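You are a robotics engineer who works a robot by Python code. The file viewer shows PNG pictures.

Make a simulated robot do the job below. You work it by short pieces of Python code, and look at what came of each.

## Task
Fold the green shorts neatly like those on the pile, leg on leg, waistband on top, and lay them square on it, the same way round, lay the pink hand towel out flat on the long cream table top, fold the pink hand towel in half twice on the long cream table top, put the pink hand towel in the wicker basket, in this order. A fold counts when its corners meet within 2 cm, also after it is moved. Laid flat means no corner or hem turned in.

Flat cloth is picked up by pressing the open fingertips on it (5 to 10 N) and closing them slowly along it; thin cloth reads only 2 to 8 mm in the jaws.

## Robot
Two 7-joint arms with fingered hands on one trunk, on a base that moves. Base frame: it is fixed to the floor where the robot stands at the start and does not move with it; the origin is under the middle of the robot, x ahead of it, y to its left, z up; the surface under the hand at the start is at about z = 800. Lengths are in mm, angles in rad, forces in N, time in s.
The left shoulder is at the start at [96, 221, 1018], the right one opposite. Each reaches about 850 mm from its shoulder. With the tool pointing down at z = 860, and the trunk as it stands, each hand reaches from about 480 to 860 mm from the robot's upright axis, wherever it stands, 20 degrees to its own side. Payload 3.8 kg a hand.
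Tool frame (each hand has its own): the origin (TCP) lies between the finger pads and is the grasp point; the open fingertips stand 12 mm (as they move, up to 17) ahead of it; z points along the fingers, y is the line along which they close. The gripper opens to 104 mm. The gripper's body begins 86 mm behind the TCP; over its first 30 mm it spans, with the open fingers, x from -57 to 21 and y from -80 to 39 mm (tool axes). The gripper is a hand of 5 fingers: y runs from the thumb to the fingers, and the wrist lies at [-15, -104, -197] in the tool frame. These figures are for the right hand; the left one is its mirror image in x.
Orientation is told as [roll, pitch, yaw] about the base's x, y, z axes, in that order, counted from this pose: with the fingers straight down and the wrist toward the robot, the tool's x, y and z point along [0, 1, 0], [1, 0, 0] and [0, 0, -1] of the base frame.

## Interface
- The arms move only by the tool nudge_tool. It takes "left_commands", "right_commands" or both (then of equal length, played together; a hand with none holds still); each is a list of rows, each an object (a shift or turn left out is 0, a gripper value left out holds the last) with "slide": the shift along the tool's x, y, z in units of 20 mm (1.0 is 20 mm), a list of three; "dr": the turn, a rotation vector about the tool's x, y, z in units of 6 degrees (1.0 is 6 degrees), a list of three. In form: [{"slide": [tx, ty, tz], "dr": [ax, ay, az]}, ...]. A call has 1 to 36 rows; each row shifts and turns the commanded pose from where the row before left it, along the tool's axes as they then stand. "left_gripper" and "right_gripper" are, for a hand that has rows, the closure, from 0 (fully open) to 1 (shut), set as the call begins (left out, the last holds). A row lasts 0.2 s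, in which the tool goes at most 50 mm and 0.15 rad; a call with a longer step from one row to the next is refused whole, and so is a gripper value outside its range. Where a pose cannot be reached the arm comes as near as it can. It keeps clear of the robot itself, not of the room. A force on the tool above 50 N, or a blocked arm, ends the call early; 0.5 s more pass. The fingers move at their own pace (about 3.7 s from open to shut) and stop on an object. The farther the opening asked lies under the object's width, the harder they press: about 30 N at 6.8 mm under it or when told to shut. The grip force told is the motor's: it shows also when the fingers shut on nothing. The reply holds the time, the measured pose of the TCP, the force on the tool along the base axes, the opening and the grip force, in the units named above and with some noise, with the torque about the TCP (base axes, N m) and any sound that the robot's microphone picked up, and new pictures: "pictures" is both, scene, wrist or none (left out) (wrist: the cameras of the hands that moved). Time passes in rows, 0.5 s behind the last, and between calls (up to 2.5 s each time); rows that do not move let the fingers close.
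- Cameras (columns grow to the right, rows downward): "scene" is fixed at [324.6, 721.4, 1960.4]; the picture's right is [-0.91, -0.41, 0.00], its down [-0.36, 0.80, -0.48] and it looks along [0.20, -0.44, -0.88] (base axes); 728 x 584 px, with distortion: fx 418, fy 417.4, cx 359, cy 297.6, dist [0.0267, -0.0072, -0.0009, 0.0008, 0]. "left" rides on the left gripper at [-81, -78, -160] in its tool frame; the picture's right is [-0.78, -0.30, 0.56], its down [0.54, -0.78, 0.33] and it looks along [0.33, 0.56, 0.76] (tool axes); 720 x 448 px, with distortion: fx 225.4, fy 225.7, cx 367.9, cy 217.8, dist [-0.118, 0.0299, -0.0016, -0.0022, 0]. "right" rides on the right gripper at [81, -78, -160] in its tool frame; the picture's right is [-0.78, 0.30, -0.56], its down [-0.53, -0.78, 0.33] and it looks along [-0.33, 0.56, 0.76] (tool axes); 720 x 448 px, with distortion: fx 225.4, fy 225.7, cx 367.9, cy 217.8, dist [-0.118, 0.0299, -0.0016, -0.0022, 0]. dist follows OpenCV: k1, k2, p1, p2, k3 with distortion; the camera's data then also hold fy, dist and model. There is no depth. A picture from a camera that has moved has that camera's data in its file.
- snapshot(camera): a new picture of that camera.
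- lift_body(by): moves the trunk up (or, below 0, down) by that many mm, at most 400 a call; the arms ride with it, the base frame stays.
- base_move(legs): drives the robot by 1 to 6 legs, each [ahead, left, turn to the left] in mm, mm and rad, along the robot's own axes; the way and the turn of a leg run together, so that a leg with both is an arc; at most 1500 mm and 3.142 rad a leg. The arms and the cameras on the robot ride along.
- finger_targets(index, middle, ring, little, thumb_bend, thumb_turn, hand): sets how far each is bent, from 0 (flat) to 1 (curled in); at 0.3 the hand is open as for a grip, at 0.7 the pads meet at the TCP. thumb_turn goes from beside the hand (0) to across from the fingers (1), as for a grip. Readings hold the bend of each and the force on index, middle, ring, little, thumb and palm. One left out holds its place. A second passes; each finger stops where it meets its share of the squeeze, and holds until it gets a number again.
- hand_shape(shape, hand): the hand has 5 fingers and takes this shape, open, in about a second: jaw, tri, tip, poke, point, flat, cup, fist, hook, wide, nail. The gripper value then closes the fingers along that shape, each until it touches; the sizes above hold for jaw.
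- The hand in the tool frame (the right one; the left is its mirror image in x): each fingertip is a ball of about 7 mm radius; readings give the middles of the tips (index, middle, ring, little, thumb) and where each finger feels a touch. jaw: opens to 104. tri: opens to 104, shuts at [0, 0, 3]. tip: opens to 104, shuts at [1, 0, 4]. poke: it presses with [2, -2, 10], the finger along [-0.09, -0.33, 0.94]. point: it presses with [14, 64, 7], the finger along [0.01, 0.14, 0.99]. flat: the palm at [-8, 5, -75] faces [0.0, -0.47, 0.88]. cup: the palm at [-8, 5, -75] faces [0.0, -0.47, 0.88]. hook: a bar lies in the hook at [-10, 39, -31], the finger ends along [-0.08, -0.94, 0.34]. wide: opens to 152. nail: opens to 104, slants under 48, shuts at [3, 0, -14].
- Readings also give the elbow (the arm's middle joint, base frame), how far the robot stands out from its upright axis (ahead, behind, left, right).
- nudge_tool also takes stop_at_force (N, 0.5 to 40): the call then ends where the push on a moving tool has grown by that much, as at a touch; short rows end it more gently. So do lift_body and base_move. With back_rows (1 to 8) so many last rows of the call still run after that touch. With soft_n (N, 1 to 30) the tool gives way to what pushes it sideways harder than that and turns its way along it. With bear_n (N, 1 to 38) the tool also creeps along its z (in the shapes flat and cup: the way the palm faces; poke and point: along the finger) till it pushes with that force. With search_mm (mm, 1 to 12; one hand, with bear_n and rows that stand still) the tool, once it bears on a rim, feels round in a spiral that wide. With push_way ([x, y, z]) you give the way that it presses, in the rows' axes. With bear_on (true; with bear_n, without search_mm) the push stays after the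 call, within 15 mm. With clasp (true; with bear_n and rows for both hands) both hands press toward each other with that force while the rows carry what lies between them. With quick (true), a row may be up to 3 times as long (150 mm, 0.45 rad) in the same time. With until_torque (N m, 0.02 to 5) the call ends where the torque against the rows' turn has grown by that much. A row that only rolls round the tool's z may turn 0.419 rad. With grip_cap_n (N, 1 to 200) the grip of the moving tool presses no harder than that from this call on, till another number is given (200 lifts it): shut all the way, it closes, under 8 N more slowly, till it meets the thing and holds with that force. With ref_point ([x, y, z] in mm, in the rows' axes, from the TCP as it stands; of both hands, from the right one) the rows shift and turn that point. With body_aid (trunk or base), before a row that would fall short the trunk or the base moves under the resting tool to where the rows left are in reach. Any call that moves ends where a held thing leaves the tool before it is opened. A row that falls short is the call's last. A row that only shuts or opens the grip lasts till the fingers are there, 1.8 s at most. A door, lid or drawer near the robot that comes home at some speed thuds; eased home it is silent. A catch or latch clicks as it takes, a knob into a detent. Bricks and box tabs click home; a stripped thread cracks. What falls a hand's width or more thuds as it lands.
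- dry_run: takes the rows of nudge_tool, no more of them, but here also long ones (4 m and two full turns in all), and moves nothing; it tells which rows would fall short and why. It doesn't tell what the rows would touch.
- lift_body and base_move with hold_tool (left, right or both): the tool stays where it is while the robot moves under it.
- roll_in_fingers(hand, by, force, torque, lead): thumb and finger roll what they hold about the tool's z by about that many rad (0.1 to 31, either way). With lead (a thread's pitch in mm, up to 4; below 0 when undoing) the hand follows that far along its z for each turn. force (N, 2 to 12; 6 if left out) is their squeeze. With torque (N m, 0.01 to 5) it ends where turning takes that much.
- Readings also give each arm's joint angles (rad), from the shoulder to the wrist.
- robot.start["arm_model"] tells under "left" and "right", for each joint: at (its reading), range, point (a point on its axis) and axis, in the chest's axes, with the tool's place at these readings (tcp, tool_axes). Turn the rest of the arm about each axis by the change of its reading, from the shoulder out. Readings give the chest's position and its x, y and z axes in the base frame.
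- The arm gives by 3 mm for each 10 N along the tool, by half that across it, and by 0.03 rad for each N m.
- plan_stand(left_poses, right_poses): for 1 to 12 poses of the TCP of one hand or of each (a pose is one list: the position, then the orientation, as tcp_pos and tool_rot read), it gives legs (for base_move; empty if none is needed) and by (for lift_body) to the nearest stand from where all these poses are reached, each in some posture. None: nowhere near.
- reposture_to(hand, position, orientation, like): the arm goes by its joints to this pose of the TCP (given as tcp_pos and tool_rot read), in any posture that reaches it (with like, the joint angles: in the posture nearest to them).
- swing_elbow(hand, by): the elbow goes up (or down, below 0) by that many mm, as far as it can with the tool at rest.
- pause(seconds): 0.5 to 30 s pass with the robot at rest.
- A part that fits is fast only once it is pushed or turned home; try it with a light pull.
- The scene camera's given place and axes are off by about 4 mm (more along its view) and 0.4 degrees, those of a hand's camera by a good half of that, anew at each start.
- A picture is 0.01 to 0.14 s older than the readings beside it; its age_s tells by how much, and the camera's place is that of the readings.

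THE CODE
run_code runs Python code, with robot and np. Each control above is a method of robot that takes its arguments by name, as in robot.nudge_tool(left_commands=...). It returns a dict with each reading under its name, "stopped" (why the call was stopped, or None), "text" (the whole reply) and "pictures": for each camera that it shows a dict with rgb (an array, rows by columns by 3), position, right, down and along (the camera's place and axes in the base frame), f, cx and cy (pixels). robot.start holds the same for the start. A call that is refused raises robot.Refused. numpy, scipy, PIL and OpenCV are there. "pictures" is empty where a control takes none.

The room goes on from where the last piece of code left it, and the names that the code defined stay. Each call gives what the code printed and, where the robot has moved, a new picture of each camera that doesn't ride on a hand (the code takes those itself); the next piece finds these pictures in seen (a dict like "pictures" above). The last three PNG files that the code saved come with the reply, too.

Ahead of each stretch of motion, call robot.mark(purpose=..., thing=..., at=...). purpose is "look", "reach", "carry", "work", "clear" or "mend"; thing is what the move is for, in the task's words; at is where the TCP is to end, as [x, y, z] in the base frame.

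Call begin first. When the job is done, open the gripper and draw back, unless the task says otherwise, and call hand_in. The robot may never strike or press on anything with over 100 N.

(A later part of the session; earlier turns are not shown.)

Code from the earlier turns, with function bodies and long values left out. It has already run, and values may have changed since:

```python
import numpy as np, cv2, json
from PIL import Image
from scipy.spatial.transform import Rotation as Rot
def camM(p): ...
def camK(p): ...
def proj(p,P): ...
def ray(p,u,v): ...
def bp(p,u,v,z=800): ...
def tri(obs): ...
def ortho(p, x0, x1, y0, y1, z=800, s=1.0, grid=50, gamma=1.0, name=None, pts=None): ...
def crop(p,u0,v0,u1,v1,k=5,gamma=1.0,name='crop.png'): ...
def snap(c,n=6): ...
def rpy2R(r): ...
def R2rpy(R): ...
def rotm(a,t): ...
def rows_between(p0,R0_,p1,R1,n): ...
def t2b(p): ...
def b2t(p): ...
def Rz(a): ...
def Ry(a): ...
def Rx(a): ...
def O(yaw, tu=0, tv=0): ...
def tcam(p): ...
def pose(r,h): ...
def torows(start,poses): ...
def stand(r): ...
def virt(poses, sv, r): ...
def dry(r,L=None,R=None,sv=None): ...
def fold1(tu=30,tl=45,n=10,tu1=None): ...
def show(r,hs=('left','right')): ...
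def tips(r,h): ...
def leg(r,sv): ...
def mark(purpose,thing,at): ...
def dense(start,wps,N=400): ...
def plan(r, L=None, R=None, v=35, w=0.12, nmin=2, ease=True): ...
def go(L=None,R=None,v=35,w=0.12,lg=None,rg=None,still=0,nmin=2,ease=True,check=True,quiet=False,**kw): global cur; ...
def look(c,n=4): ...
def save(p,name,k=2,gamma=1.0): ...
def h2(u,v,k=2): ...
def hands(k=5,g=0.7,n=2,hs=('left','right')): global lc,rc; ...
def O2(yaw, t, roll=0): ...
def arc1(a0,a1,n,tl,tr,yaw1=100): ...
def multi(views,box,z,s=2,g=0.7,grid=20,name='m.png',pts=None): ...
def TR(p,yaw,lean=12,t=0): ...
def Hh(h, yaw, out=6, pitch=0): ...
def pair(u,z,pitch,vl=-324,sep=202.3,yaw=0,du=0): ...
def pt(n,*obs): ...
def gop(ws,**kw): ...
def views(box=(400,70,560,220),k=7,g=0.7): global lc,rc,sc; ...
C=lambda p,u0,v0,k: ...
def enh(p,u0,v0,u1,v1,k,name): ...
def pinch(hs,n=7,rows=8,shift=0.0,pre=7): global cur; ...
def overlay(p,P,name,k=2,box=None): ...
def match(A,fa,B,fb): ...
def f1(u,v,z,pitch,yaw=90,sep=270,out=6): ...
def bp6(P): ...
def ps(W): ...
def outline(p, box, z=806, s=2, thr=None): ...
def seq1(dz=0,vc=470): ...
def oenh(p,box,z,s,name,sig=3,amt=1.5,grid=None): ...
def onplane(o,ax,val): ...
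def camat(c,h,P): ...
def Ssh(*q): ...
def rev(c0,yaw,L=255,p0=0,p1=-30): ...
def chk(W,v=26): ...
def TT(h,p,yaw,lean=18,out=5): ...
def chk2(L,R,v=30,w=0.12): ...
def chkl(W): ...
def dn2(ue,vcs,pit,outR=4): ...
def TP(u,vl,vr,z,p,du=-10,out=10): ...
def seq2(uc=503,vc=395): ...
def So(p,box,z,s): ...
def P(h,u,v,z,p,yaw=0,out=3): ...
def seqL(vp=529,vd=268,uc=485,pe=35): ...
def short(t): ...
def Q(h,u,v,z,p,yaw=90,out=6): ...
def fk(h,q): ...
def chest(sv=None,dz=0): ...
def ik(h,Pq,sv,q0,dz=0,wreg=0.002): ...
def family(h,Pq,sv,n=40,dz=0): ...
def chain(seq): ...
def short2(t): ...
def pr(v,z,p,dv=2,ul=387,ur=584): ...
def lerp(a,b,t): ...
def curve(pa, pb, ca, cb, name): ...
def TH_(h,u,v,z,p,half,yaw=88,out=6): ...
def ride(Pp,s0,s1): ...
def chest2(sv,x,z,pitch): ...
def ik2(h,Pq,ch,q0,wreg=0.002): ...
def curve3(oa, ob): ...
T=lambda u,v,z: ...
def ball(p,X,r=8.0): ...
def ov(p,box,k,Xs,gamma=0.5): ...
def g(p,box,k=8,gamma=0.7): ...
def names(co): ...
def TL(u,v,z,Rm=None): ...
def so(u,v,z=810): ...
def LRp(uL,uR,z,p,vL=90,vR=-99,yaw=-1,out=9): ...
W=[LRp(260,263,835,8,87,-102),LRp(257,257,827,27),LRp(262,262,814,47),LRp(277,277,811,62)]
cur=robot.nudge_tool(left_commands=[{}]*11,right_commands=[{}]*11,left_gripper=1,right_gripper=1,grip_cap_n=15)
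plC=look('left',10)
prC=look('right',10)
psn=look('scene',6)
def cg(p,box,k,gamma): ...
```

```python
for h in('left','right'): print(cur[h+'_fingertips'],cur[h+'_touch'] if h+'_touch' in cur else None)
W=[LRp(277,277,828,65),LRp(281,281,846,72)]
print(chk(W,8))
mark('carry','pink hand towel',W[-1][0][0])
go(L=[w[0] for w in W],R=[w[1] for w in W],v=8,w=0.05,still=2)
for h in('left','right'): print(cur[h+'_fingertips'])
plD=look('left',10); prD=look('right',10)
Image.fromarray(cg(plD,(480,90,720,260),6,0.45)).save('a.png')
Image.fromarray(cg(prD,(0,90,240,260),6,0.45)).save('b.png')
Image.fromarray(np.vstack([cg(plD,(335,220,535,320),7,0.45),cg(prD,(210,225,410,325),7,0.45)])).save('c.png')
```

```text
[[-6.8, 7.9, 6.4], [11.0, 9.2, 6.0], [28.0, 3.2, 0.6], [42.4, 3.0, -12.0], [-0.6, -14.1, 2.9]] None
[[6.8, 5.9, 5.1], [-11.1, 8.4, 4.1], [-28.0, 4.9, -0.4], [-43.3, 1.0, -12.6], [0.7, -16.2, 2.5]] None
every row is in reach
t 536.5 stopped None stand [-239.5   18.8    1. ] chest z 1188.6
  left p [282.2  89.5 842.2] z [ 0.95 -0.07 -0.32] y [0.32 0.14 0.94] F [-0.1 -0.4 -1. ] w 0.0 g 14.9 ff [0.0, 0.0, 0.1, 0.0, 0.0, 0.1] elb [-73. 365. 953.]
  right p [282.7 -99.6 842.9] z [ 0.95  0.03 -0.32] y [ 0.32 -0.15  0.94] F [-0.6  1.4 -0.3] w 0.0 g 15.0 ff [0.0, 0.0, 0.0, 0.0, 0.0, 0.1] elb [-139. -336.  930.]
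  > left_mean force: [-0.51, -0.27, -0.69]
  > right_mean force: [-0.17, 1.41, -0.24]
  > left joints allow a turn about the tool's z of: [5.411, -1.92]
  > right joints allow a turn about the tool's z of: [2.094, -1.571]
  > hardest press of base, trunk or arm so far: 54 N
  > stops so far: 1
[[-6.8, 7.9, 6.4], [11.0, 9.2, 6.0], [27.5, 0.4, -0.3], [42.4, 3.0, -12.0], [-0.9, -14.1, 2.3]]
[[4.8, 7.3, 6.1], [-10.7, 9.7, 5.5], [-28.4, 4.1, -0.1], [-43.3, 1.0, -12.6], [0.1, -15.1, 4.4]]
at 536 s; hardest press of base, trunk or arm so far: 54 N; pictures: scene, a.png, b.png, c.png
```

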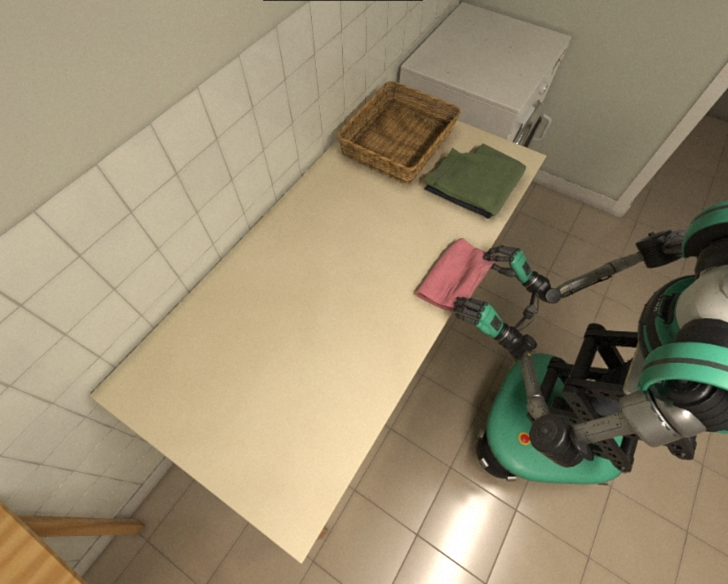

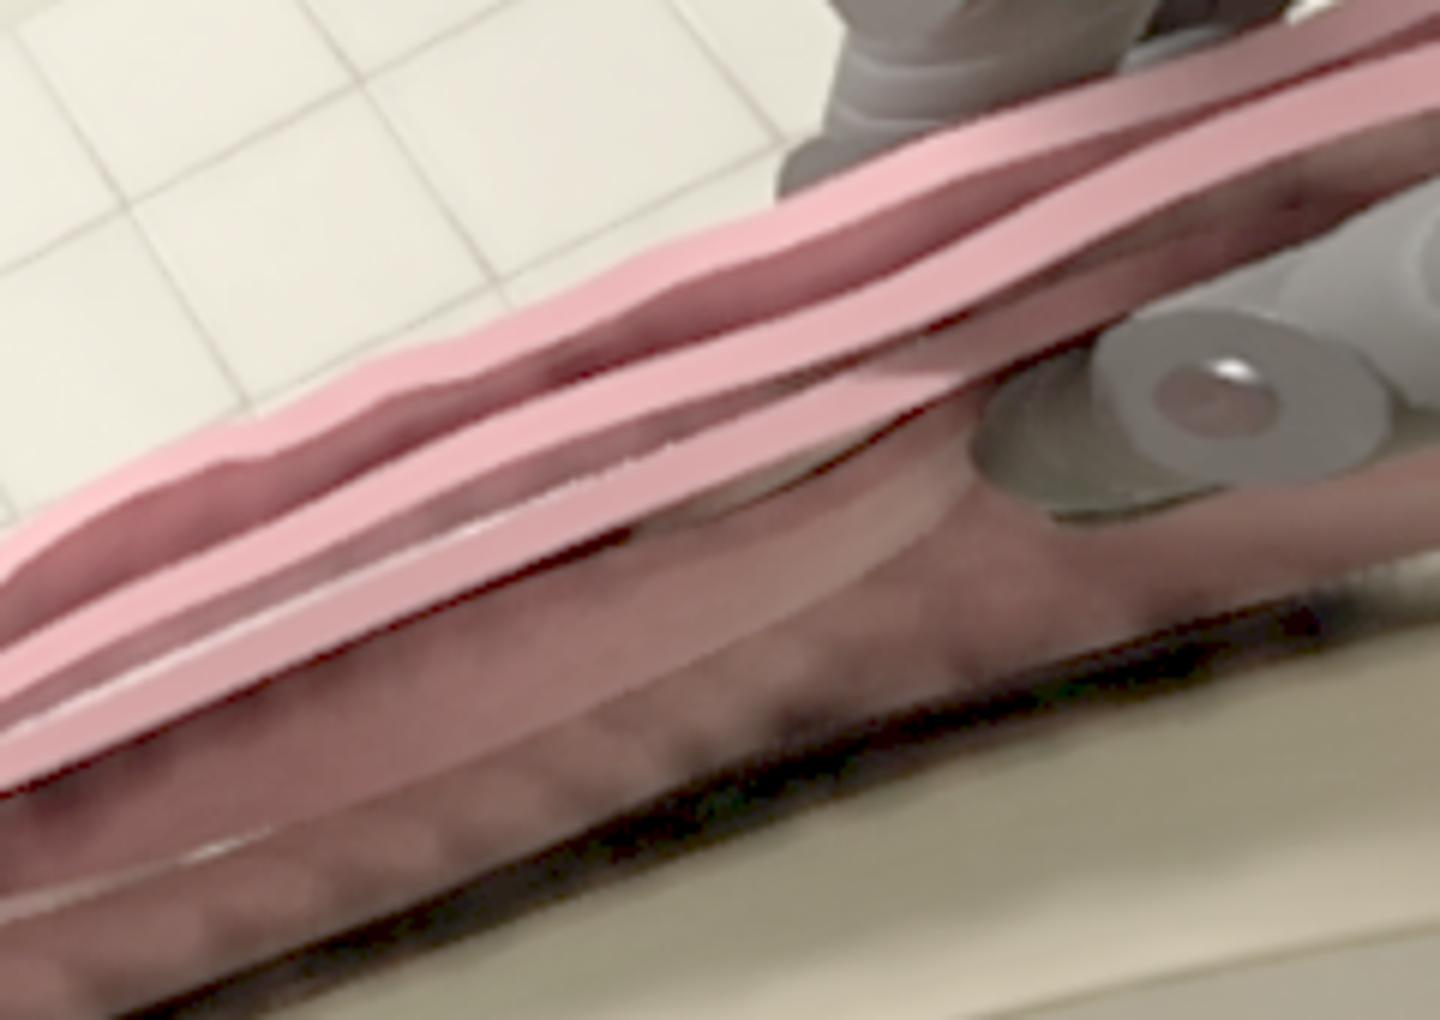

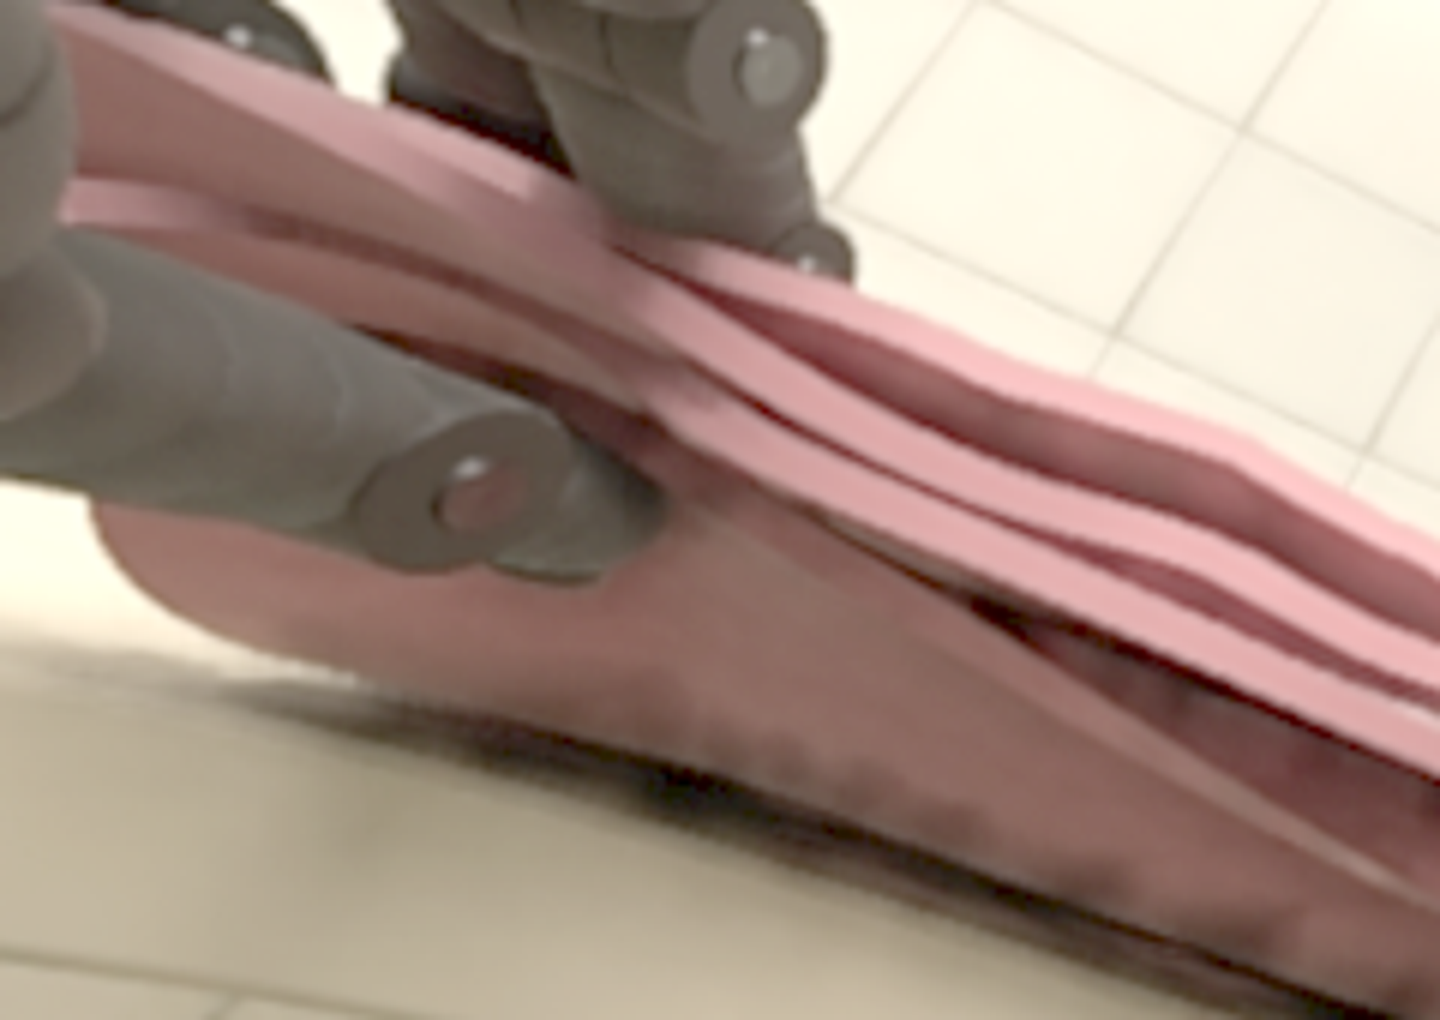

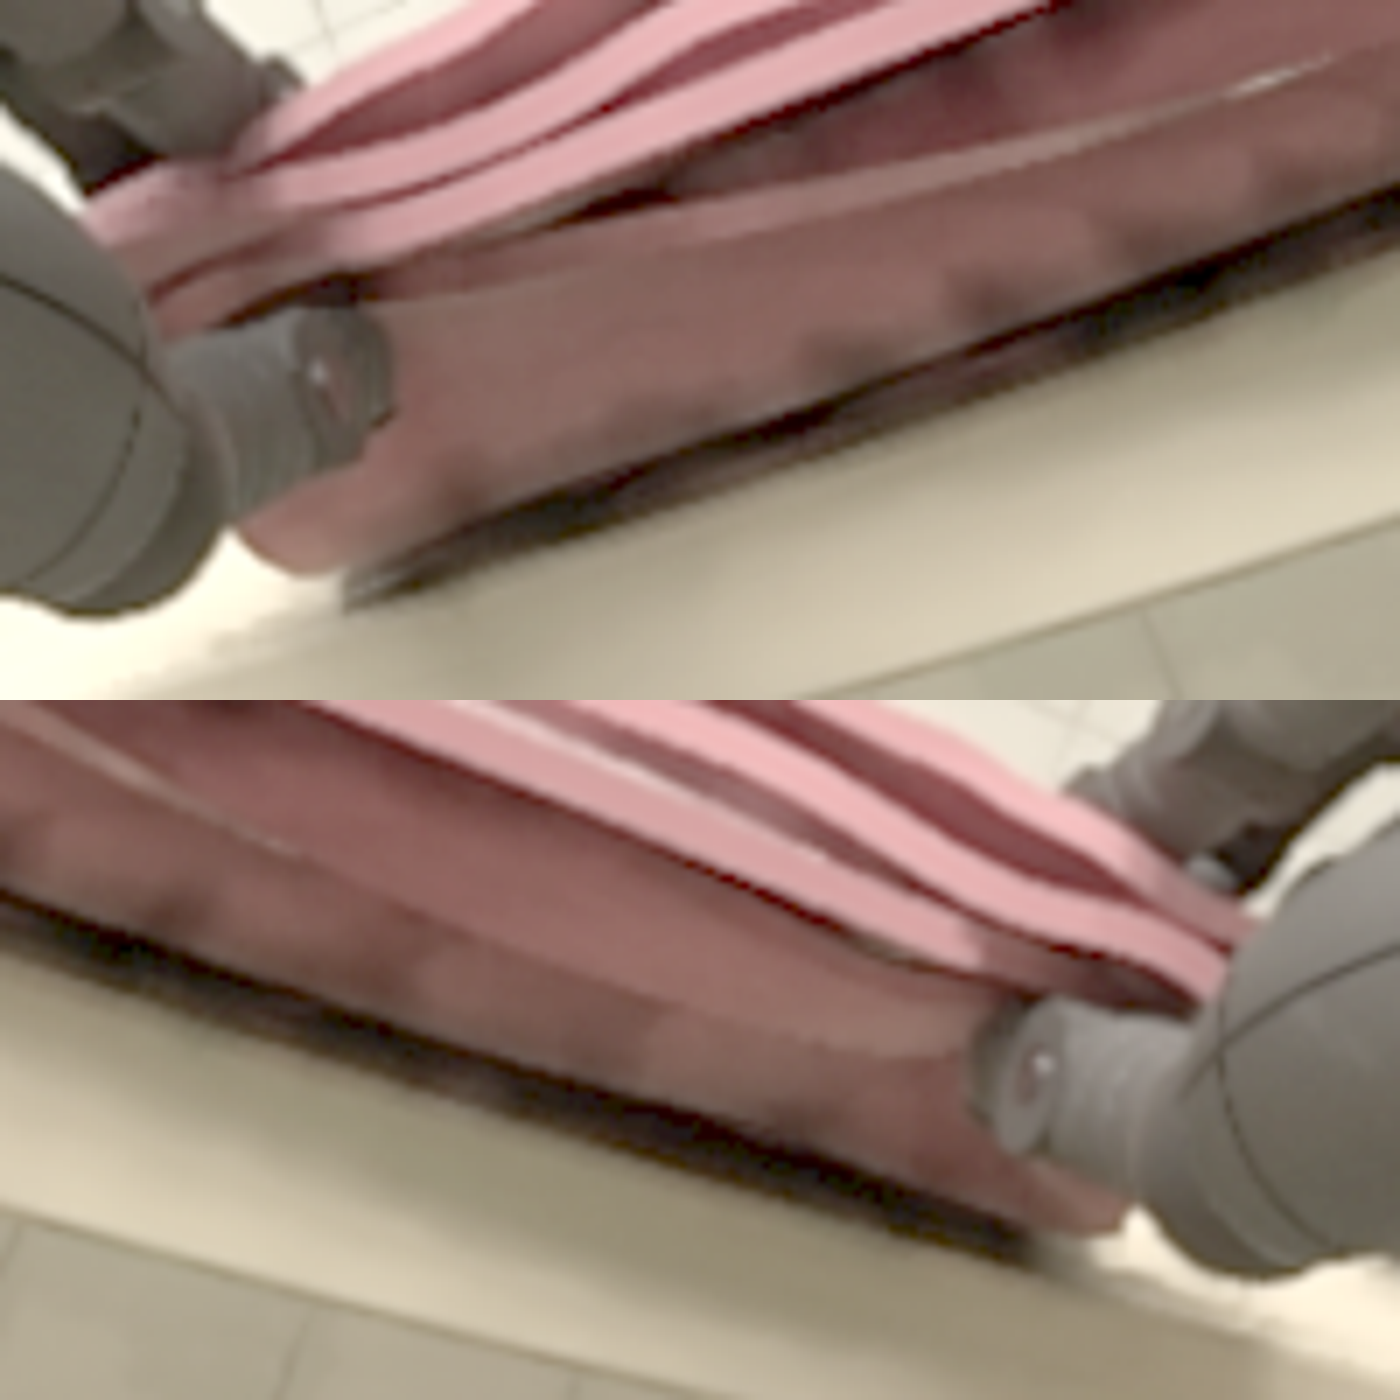

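```python
W=[LRp(277,277,826,72),LRp(276,276,816,72)]
print(chk(W,8))
mark('mend','pink hand towel',W[-1][0][0])
go(L=[w[0] for w in W],R=[w[1] for w in W],v=8,w=0.05,quiet=True)
W=[LRp(274,274,812,72),LRp(273,273,809,72)]
go(L=[w[0] for w in W],R=[w[1] for w in W],v=1.5,w=0.05,lg=0.48,rg=0.48,still=4)
for h in('left','right'): print(tips(cur,h)[[0,1,4]].round(1))
plD=look('left',10); prD=look('right',10); psn=look('scene',6)
Image.fromarray(cg(plD,(340,90,720,330),4,0.5)).save('a.png')
Image.fromarray(cg(prD,(0,90,400,330),4,0.5)).save('b.png')
oenh(psn,(200,460,-200,160),810,3.5,'s.png',grid=20);
```

```text
every row is in reach
t 541.4 stopped None stand [-239.5   18.8    1. ] chest z 1188.6
  left p [273.9  90.5 808.1] z [ 0.95 -0.06 -0.3 ] y [0.31 0.14 0.94] F [-0.6  0.8 -0.6] w 54.2 g 0.1 ff [0.0, 0.0, 0.0, 0.1, 0.0, 0.1] elb [-77. 349. 942.]
  right p [273.7 -98.8 808.4] z [ 0.95  0.03 -0.3 ] y [ 0.3  -0.16  0.94] F [-0.2 -0.1  0.2] w 54.6 g 0.1 ff [0.1, 0.1, 0.0, 0.1, 0.0, 0.1] elb [-139. -321.  923.]
  > left_mean force: [-0.31, 1.02, -0.4]
  > right_mean force: [-0.26, -0.06, 0.24]
  > left joints allow a turn about the tool's z of: [5.411, -1.745]
  > right joints allow a turn about the tool's z of: [1.745, -1.571]
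  > hardest press of base, trunk or arm so far: 54 N
  > stops so far: 1
[[288.3  89.3 840.4]
 [288.6 105.8 837.7]
 [265.9  85.8 775.1]]
[[ 287.8  -98.3  840.1]
 [ 287.2 -114.7  837.7]
 [ 266.1  -93.   774.2]]
at 541 s; hardest press of base, trunk or arm so far: 54 N; pictures: scene, a.png, b.png, s.png
```

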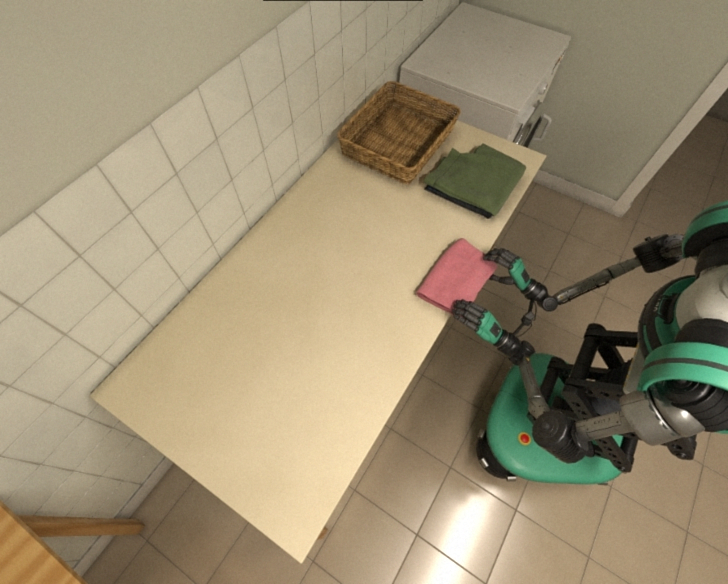

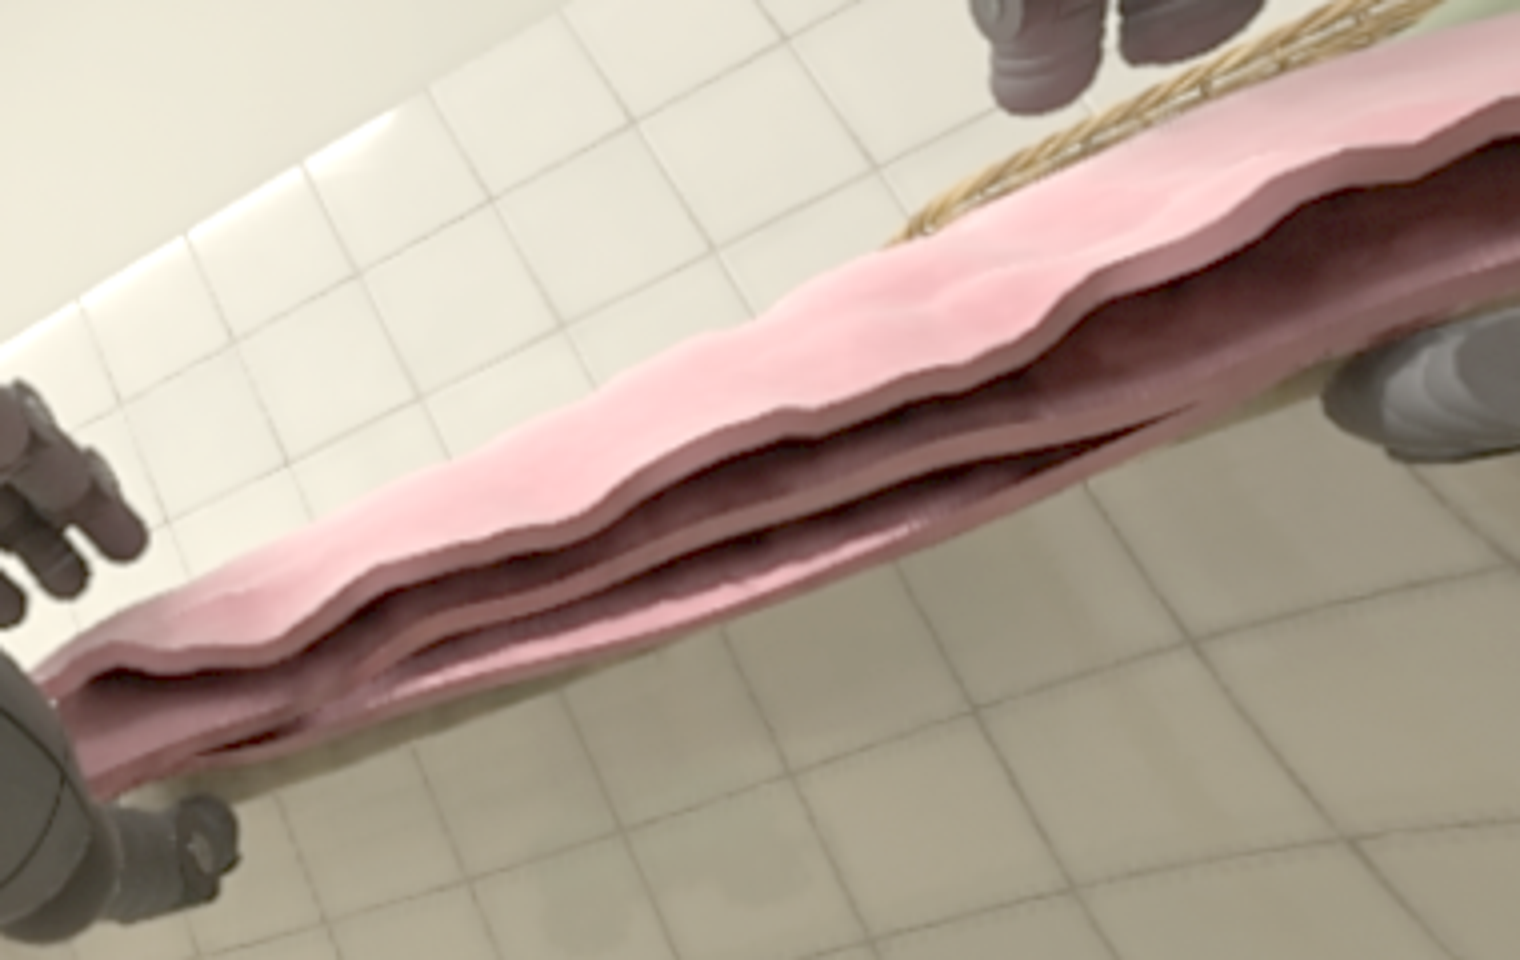

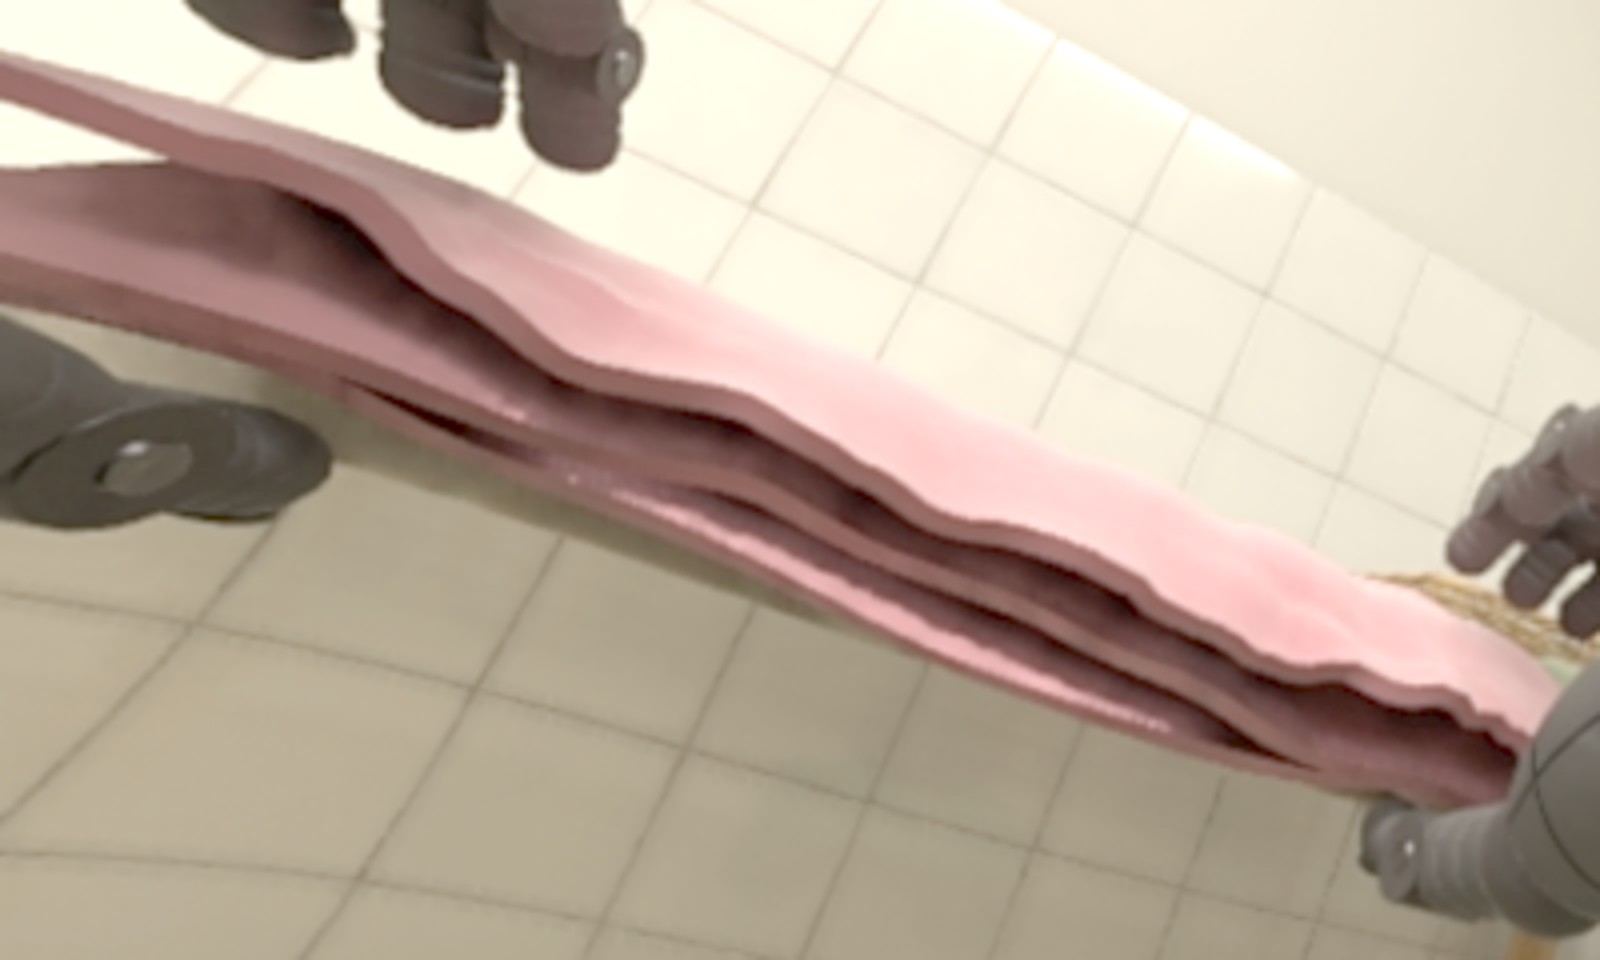

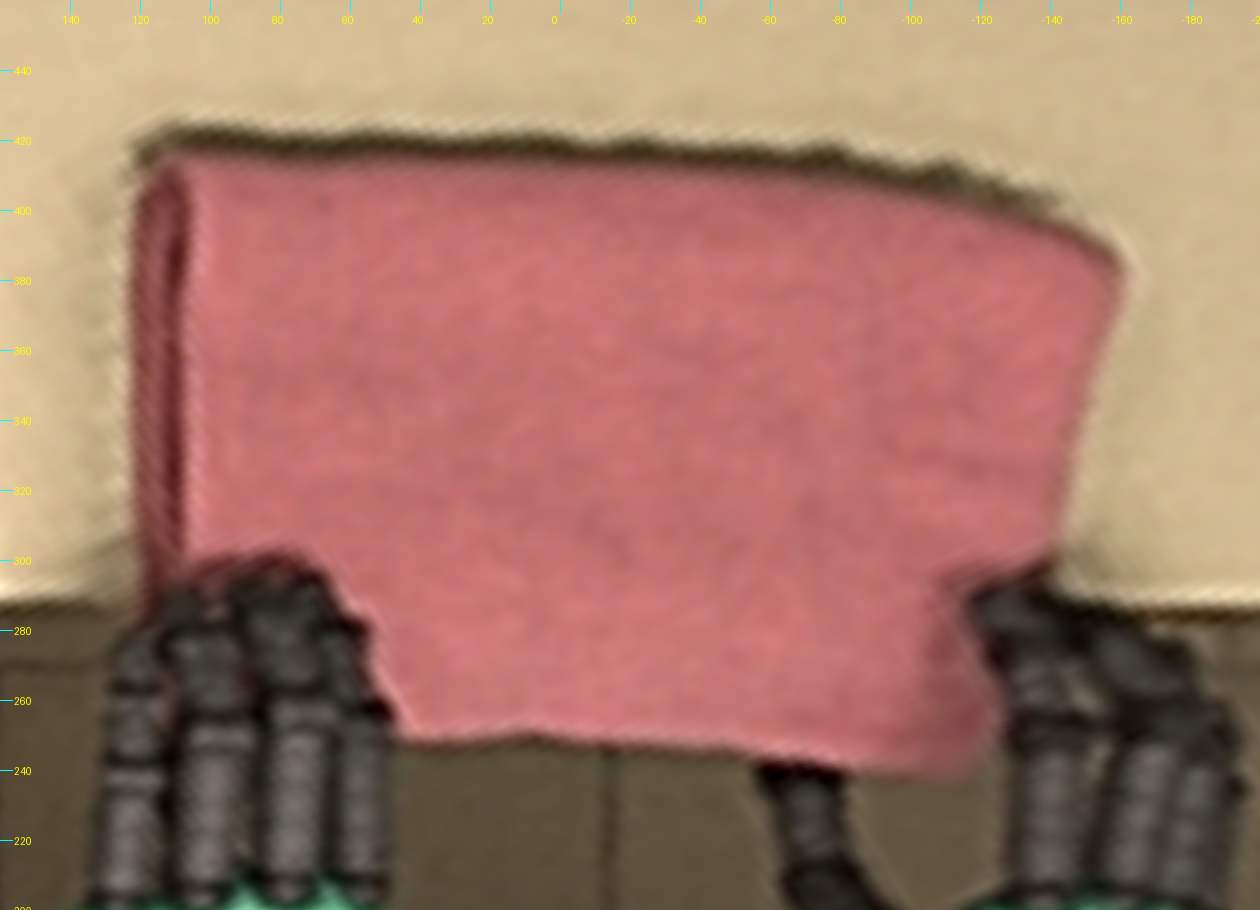

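```python
W=[LRp(271,271,805,80),LRp(270,270,803,88)]
print(chk(W,8))
mark('mend','pink hand towel',W[-1][0][0])
go(L=[w[0] for w in W],R=[w[1] for w in W],v=8,w=0.06,still=2)
for h in('left','right'): print(tips(cur,h)[[0,1,4]].round(1))
plD=look('left',10); prD=look('right',10); print(plD['position'],prD['position'])
Image.fromarray(cg(plD,(340,90,720,330),4,0.5)).save('a.png')
Image.fromarray(cg(prD,(0,90,400,330),4,0.5)).save('b.png')
```

```text
every row is in reach
t 543.3 stopped None stand [-239.5   18.8    1. ] chest z 1188.6
  left p [269.9  89.8 803.4] z [ 1.   -0.02 -0.03] y [0.04 0.16 0.99] F [-0.5  1.  -0.4] w 54.2 g 0.0 ff [0.0, 0.1, 0.0, 0.1, 0.1, 0.0] elb [-71. 291. 927.]
  right p [270.2 -99.1 803.3] z [ 1.   -0.01 -0.04] y [ 0.03 -0.16  0.99] F [-0.7  0.3  0. ] w 54.2 g 0.0 ff [0.1, 0.0, 0.0, 0.0, 0.1, 0.0] elb [-114. -275.  912.]
  > left_mean force: [-0.46, 1.37, -0.5]
  > right_mean force: [-0.56, 0.31, 0.01]
  > left joints allow a turn about the tool's z of: [5.061, -0.524]
  > right joints allow a turn about the tool's z of: [0.524, -1.92]
  > hardest press of base, trunk or arm so far: 54 N
  > stops so far: 1
[[275.1  89.4 838.5]
 [275.5 106.  835.5]
 [271.4  84.4 769.5]]
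[[ 275.2  -98.9  837.6]
 [ 274.6 -115.3  835.1]
 [ 272.1  -93.4  768.3]]
[105.47526302   3.04940834 743.        ] [108.06845932  -5.66640103 744.6       ]
at 543 s; hardest press of base, trunk or arm so far: 54 N; pictures: scene, a.png, b.png
```

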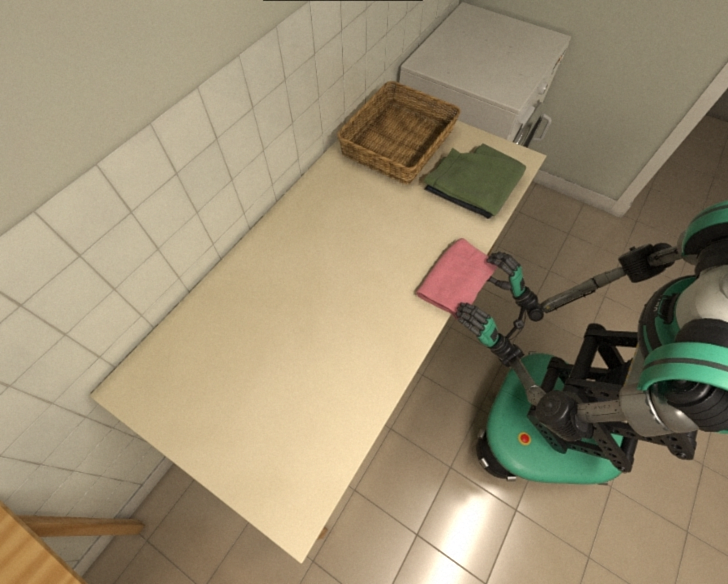

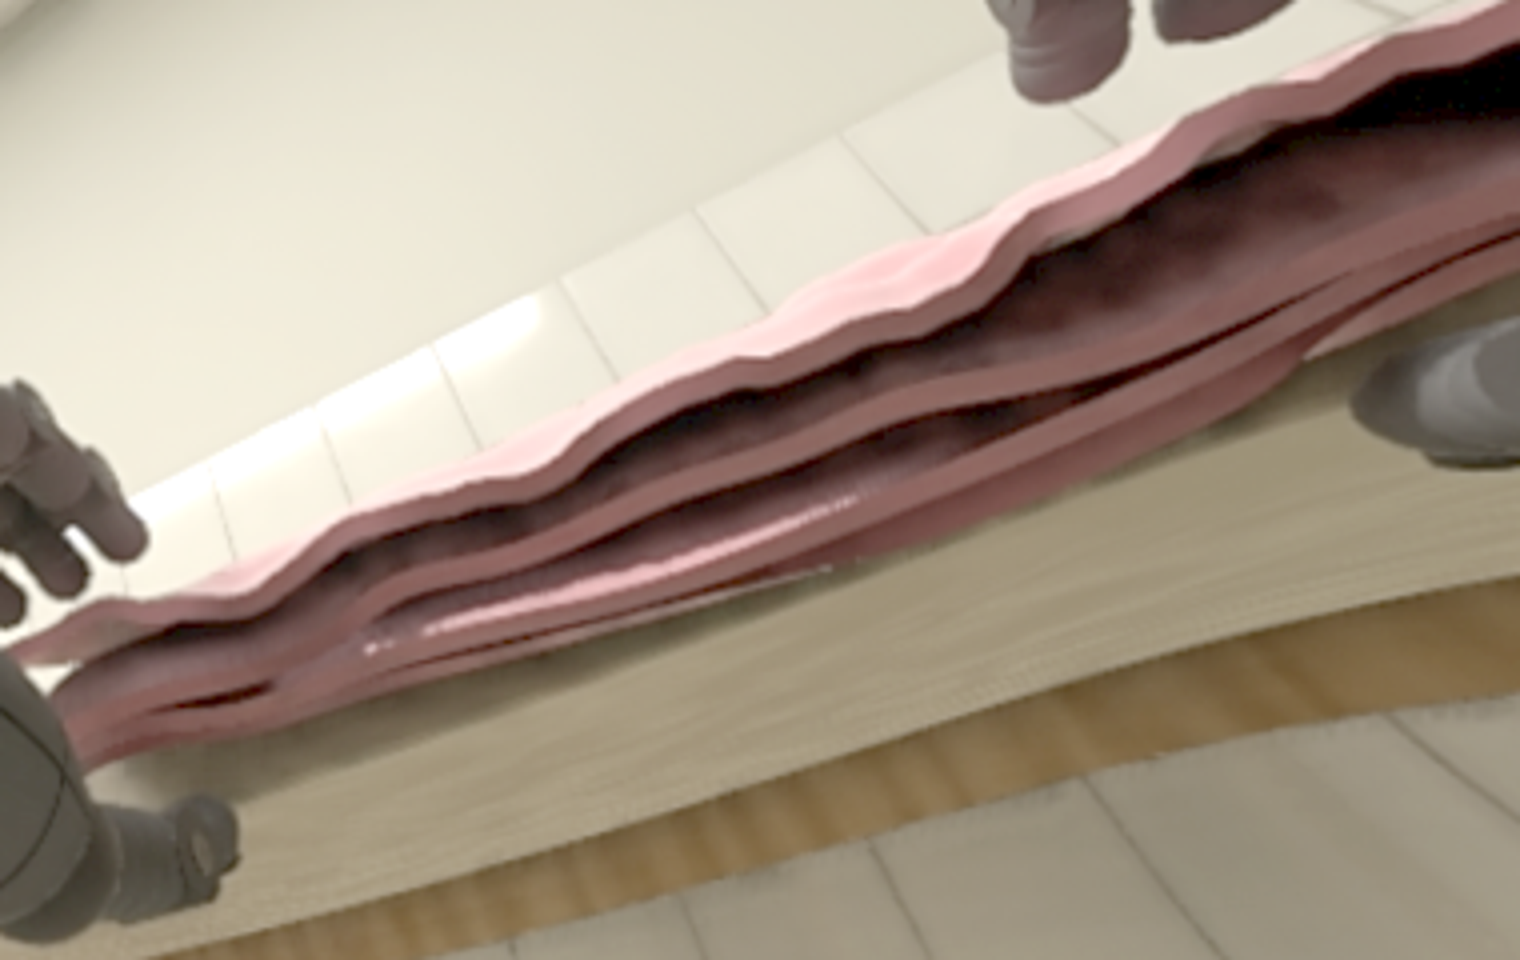

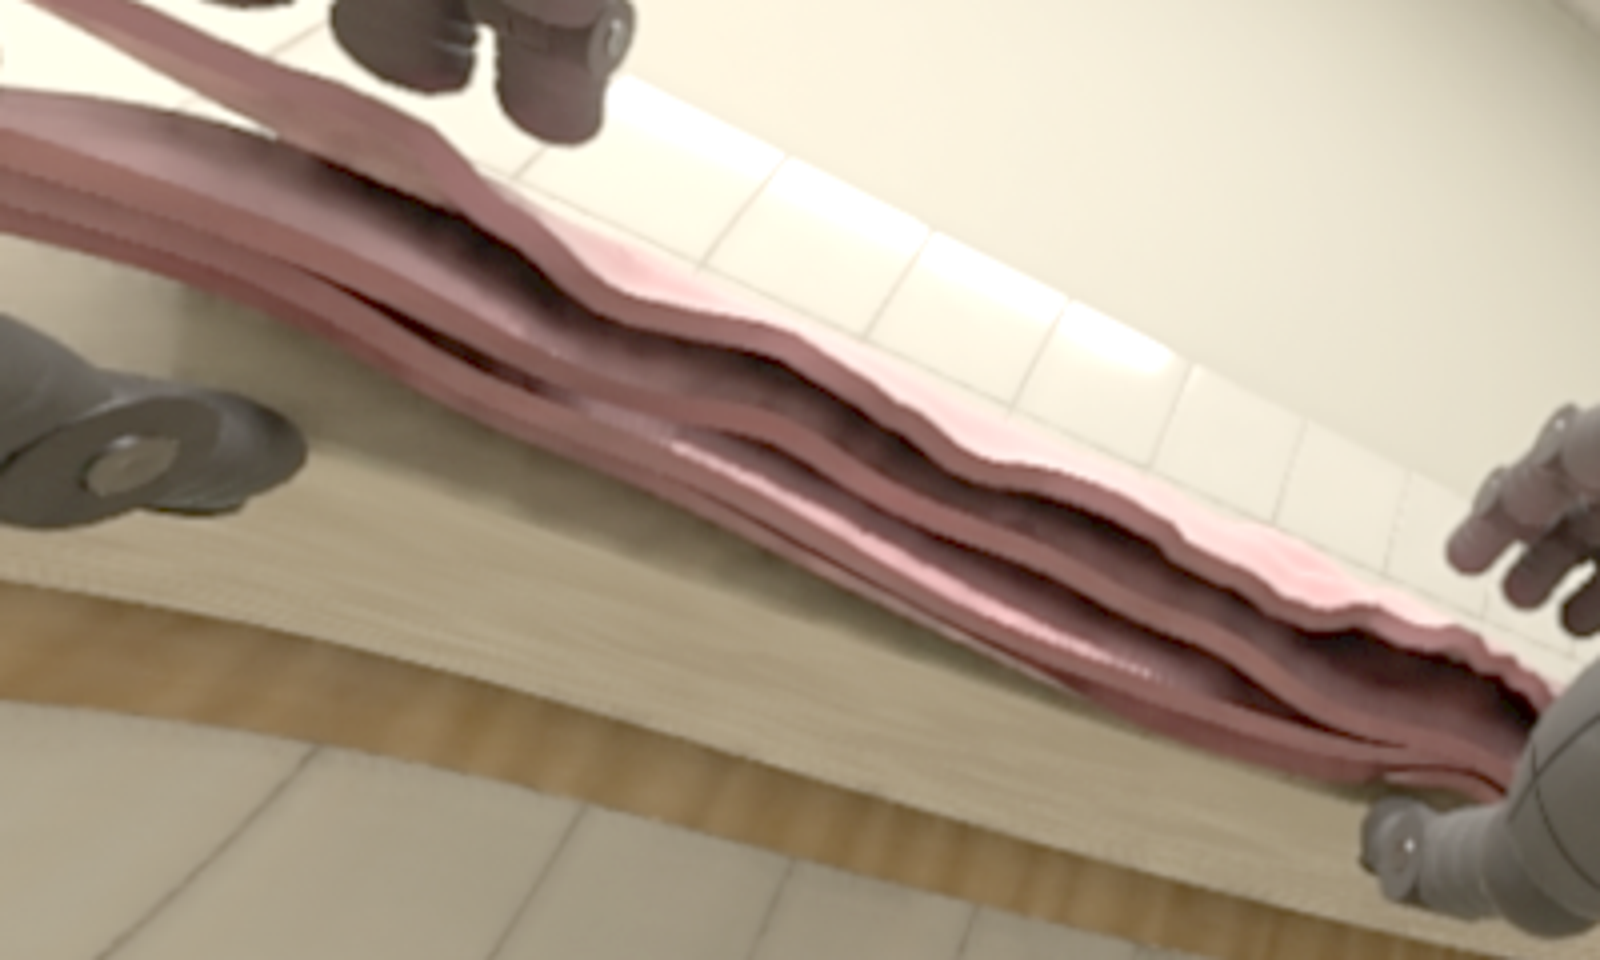

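```python
aD=C(plD,340,90,4); bD=C(prD,0,90,4)
print('table lower edge',[onplane(o,0,290) for o in (aD(300,785),aD(500,705),aD(680,630),bD(330,455),bD(700,575),bD(950,655))])
for nm,os_ in (('A low L',[aD(100,768),aD(300,722),aD(500,662),aD(700,605),aD(900,555),aD(1100,480),aD(1250,402),aD(1305,358),aD(1400,325),aD(1500,270)]),
               ('B low L',[aD(500,640),aD(700,575),aD(900,512),aD(1100,432),aD(1250,362)]),
               ('A low R',[bD(10,232),bD(200,285),bD(400,380),bD(600,475),bD(800,565),bD(1000,660),bD(1150,728),bD(1350,785)])):
    print(nm)
    for o in os_: print('  ',[tuple(onplane(o,0,u_)[1:]) for u_ in (255,270,284)])
# earlier view (pitch 72), camera rebuilt from the pose
def camfrom(p0_,h,pos,Rm):
    pn,Rn=pose(cur,h); q=dict(p0_); M=Rm@Rn.T
    q['position']=pos+M@(p0_['position']-pn)
    for k in('right','down','along'): q[k]=M@p0_[k]
    return q
pE=camfrom(plD,'left',np.array([273.9,90.5,808.1]),Hh('left',-1,9,72.3)); aE=C(pE,340,90,4); print(pE['position'])
print('table lower edge',[onplane(o,0,290) for o in (aE(260,795),aE(500,700),aE(1280,410))])
for o in [aE(100,800),aE(300,748),aE(500,690),aE(700,630),aE(900,558),aE(1100,468),aE(1250,392),aE(1400,330)]: print('  ',[tuple(onplane(o,0,u_)[1:]) for u_ in (255,270,284)])
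```

```text
table lower edge [array([290. ,  67.5, 774. ]), array([290. ,  23.7, 776.8]), array([290. , -11.5, 778.9]), array([290. ,  81.9, 775.1]), array([290. ,  34.2, 776.2]), array([290. ,  -7. , 777.9])]
A low L
   [(np.float64(93.6), np.float64(782.2)), (np.float64(102.7), np.float64(786.1)), (np.float64(111.2), np.float64(789.8))]
   [(np.float64(52.3), np.float64(778.3)), (np.float64(57.2), np.float64(781.9)), (np.float64(61.8), np.float64(785.2))]
   [(np.float64(17.4), np.float64(776.8)), (np.float64(18.8), np.float64(780.2)), (np.float64(20.2), np.float64(783.3))]
   [(np.float64(-12.8), np.float64(774.5)), (np.float64(-14.4), np.float64(777.7)), (np.float64(-15.8), np.float64(780.6))]
   [(np.float64(-39.2), np.float64(771.3)), (np.float64(-43.4), np.float64(774.1)), (np.float64(-47.4), np.float64(776.8))]
   [(np.float64(-63.8), np.float64(771.6)), (np.float64(-70.5), np.float64(774.5)), (np.float64(-76.7), np.float64(777.2))]
   [(np.float64(-80.5), np.float64(774.9)), (np.float64(-88.9), np.float64(778.1)), (np.float64(-96.8), np.float64(781.1))]
   [(np.float64(-87.0), np.float64(777.9)), (np.float64(-96.0), np.float64(781.4)), (np.float64(-104.4), np.float64(784.7))]
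   [(np.float64(-94.1), np.float64(778.3)), (np.float64(-103.8), np.float64(781.9)), (np.float64(-112.9), np.float64(785.2))]
   [(np.float64(-101.7), np.float64(781.1)), (np.float64(-112.3), np.float64(784.9)), (np.float64(-122.1), np.float64(788.5))]
B low L
   [(np.float64(16.2), np.float64(780.1)), (np.float64(17.5), np.float64(783.8)), (np.float64(18.7), np.float64(787.3))]
   [(np.float64(-14.6), np.float64(778.7)), (np.float64(-16.4), np.float64(782.3)), (np.float64(-18.1), np.float64(785.6))]
   [(np.float64(-42.1), np.float64(776.9)), (np.float64(-46.6), np.float64(780.2)), (np.float64(-50.8), np.float64(783.4))]
   [(np.float64(-67.2), np.float64(777.5)), (np.float64(-74.2), np.float64(780.9)), (np.float64(-80.8), np.float64(784.2))]
   [(np.float64(-83.4), np.float64(779.6)), (np.float64(-92.1), np.float64(783.3)), (np.float64(-100.2), np.float64(786.7))]
A low R
   [(np.float64(92.9), np.float64(782.5)), (np.float64(103.0), np.float64(786.4)), (np.float64(112.4), np.float64(790.0))]
   [(np.float64(82.9), np.float64(783.2)), (np.float64(92.0), np.float64(787.2)), (np.float64(100.4), np.float64(790.9))]
   [(np.float64(65.5), np.float64(780.3)), (np.float64(72.7), np.float64(783.9)), (np.float64(79.5), np.float64(787.3))]
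   [(np.float64(42.8), np.float64(777.8)), (np.float64(47.7), np.float64(781.2)), (np.float64(52.3), np.float64(784.4))]
   [(np.float64(16.4), np.float64(776.1)), (np.float64(18.7), np.float64(779.3)), (np.float64(20.8), np.float64(782.3))]
   [(np.float64(-13.5), np.float64(773.3)), (np.float64(-14.2), np.float64(776.2)), (np.float64(-15.0), np.float64(778.9))]
   [(np.float64(-38.2), np.float64(771.0)), (np.float64(-41.5), np.float64(773.7)), (np.float64(-44.6), np.float64(776.2))]
   [(np.float64(-74.5), np.float64(772.4)), (np.float64(-81.6), np.float64(775.2)), (np.float64(-88.1), np.float64(777.9))]
[ 95.71533532  11.40504082 793.81459825]
table lower edge [array([290. ,  79. , 774.3]), array([290. ,  24.2, 777.1]), array([ 290. , -108.2,  778.2])]
   [(np.float64(98.0), np.float64(785.9)), (np.float64(106.2), np.float64(785.2)), (np.float64(113.8), np.float64(784.5))]
   [(np.float64(56.8), np.float64(783.4)), (np.float64(61.0), np.float64(782.4)), (np.float64(65.0), np.float64(781.5))]
   [(np.float64(21.3), np.float64(781.6)), (np.float64(22.2), np.float64(780.5)), (np.float64(23.1), np.float64(779.4))]
   [(np.float64(-10.5), np.float64(779.8)), (np.float64(-12.5), np.float64(778.4)), (np.float64(-14.4), np.float64(777.2))]
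   [(np.float64(-40.1), np.float64(779.3)), (np.float64(-45.0), np.float64(778.0)), (np.float64(-49.5), np.float64(776.7))]
   [(np.float64(-67.7), np.float64(781.4)), (np.float64(-75.2), np.float64(780.2)), (np.float64(-82.1), np.float64(779.1))]
   [(np.float64(-85.5), np.float64(784.4)), (np.float64(-94.6), np.float64(783.5)), (np.float64(-103.1), np.float64(782.7))]
   [(np.float64(-98.8), np.float64(786.1)), (np.float64(-109.2), np.float64(785.4)), (np.float64(-118.9), np.float64(784.7))]
at 543 s; hardest press of base, trunk or arm so far: 54 N; pictures: none, as the robot has not moved
```

```python
def H2(h,p,sp=9,yaw=0):
    return Hh(h,yaw,0,p)@Rot.from_rotvec([0,np.radians(-sp if h=='left' else sp),0]).as_matrix()
def LR2(uL,uR,z,p,vL=88,vR=-101,yaw=0,sp=9,zR=None):
    return ((np.array([uL,vL,z],float),H2('left',p,sp,yaw)),(np.array([uR,vR,z if zR is None else zR],float),H2('right',p,sp,yaw)))
W=[LR2(273,273,801,87),LR2(286,286,799,86),LR2(300,300,797,86),LR2(301,301,786,86)]
print(H2('left',86).round(2)); print(chk(W,8))
for h,w_ in zip(('left','right'),W[-1]): print(w_[0]+w_[1]@np.array([-81 if h=='left' else 81,-78,-160]))
mark('mend','pink hand towel',W[-1][0][0])
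go(L=[w[0] for w in W],R=[w[1] for w in W],v=5,w=0.05,lg=0.36,rg=0.36,still=2)
for h in('left','right'): print(tips(cur,h).round(1))
plE=look('left',6); prE=look('right',6)
Image.fromarray(cg(plE,(300,60,720,330),3,0.5)).save('a.png')
Image.fromarray(cg(prE,(0,60,420,330),3,0.5)).save('b.png')
```

```text
[[ 0.16  0.07  0.99]
 [ 0.99  0.   -0.16]
 [-0.01  1.   -0.07]]
every row is in reach
[125.27348874  33.02675882 720.09752666]
[125.27348874 -46.02675882 720.09752666]
t 547.0 stopped None stand [-239.5   18.8    1. ] chest z 1188.6
  left p [300.8  88.4 785.9] z [ 0.99 -0.15 -0.07] y [ 0.07 -0.    1.  ] F [-0.5  1.1  0.1] w 65.9 g 0.0 ff [0.0, 0.1, 0.0, 0.0, 0.0, 0.0] elb [-54. 294. 938.]
  right p [ 300.2 -101.3  785.8] z [ 0.99  0.16 -0.06] y [ 0.06 -0.    1.  ] F [-0.7 -0.   0.7] w 67.1 g 0.0 ff [0.0, 0.1, 0.1, 0.1, 0.0, 0.0] elb [ -87. -287.  925.]
  > left_mean force: [-0.38, 1.23, 0.17]
  > right_mean force: [-0.66, 0.04, 0.74]
  > left joints allow a turn about the tool's z of: [1.92, -0.524]
  > right joints allow a turn about the tool's z of: [0.524, -2.618]
  > hardest press of base, trunk or arm so far: 54 N
  > stops so far: 1
[[307.2  81.7 825.3]
 [308.9  99.  826.8]
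 [307.9 116.1 825. ]
 [297.9 132.3 828.7]
 [300.7  88.  745.1]]
[[ 305.1  -95.3  827.1]
 [ 308.4 -111.3  826.6]
 [ 308.1 -127.7  826. ]
 [ 298.1 -145.3  828.3]
 [ 299.9 -100.5  744.8]]
at 547 s; hardest press of base, trunk or arm so far: 54 N; pictures: scene, a.png, b.png
```

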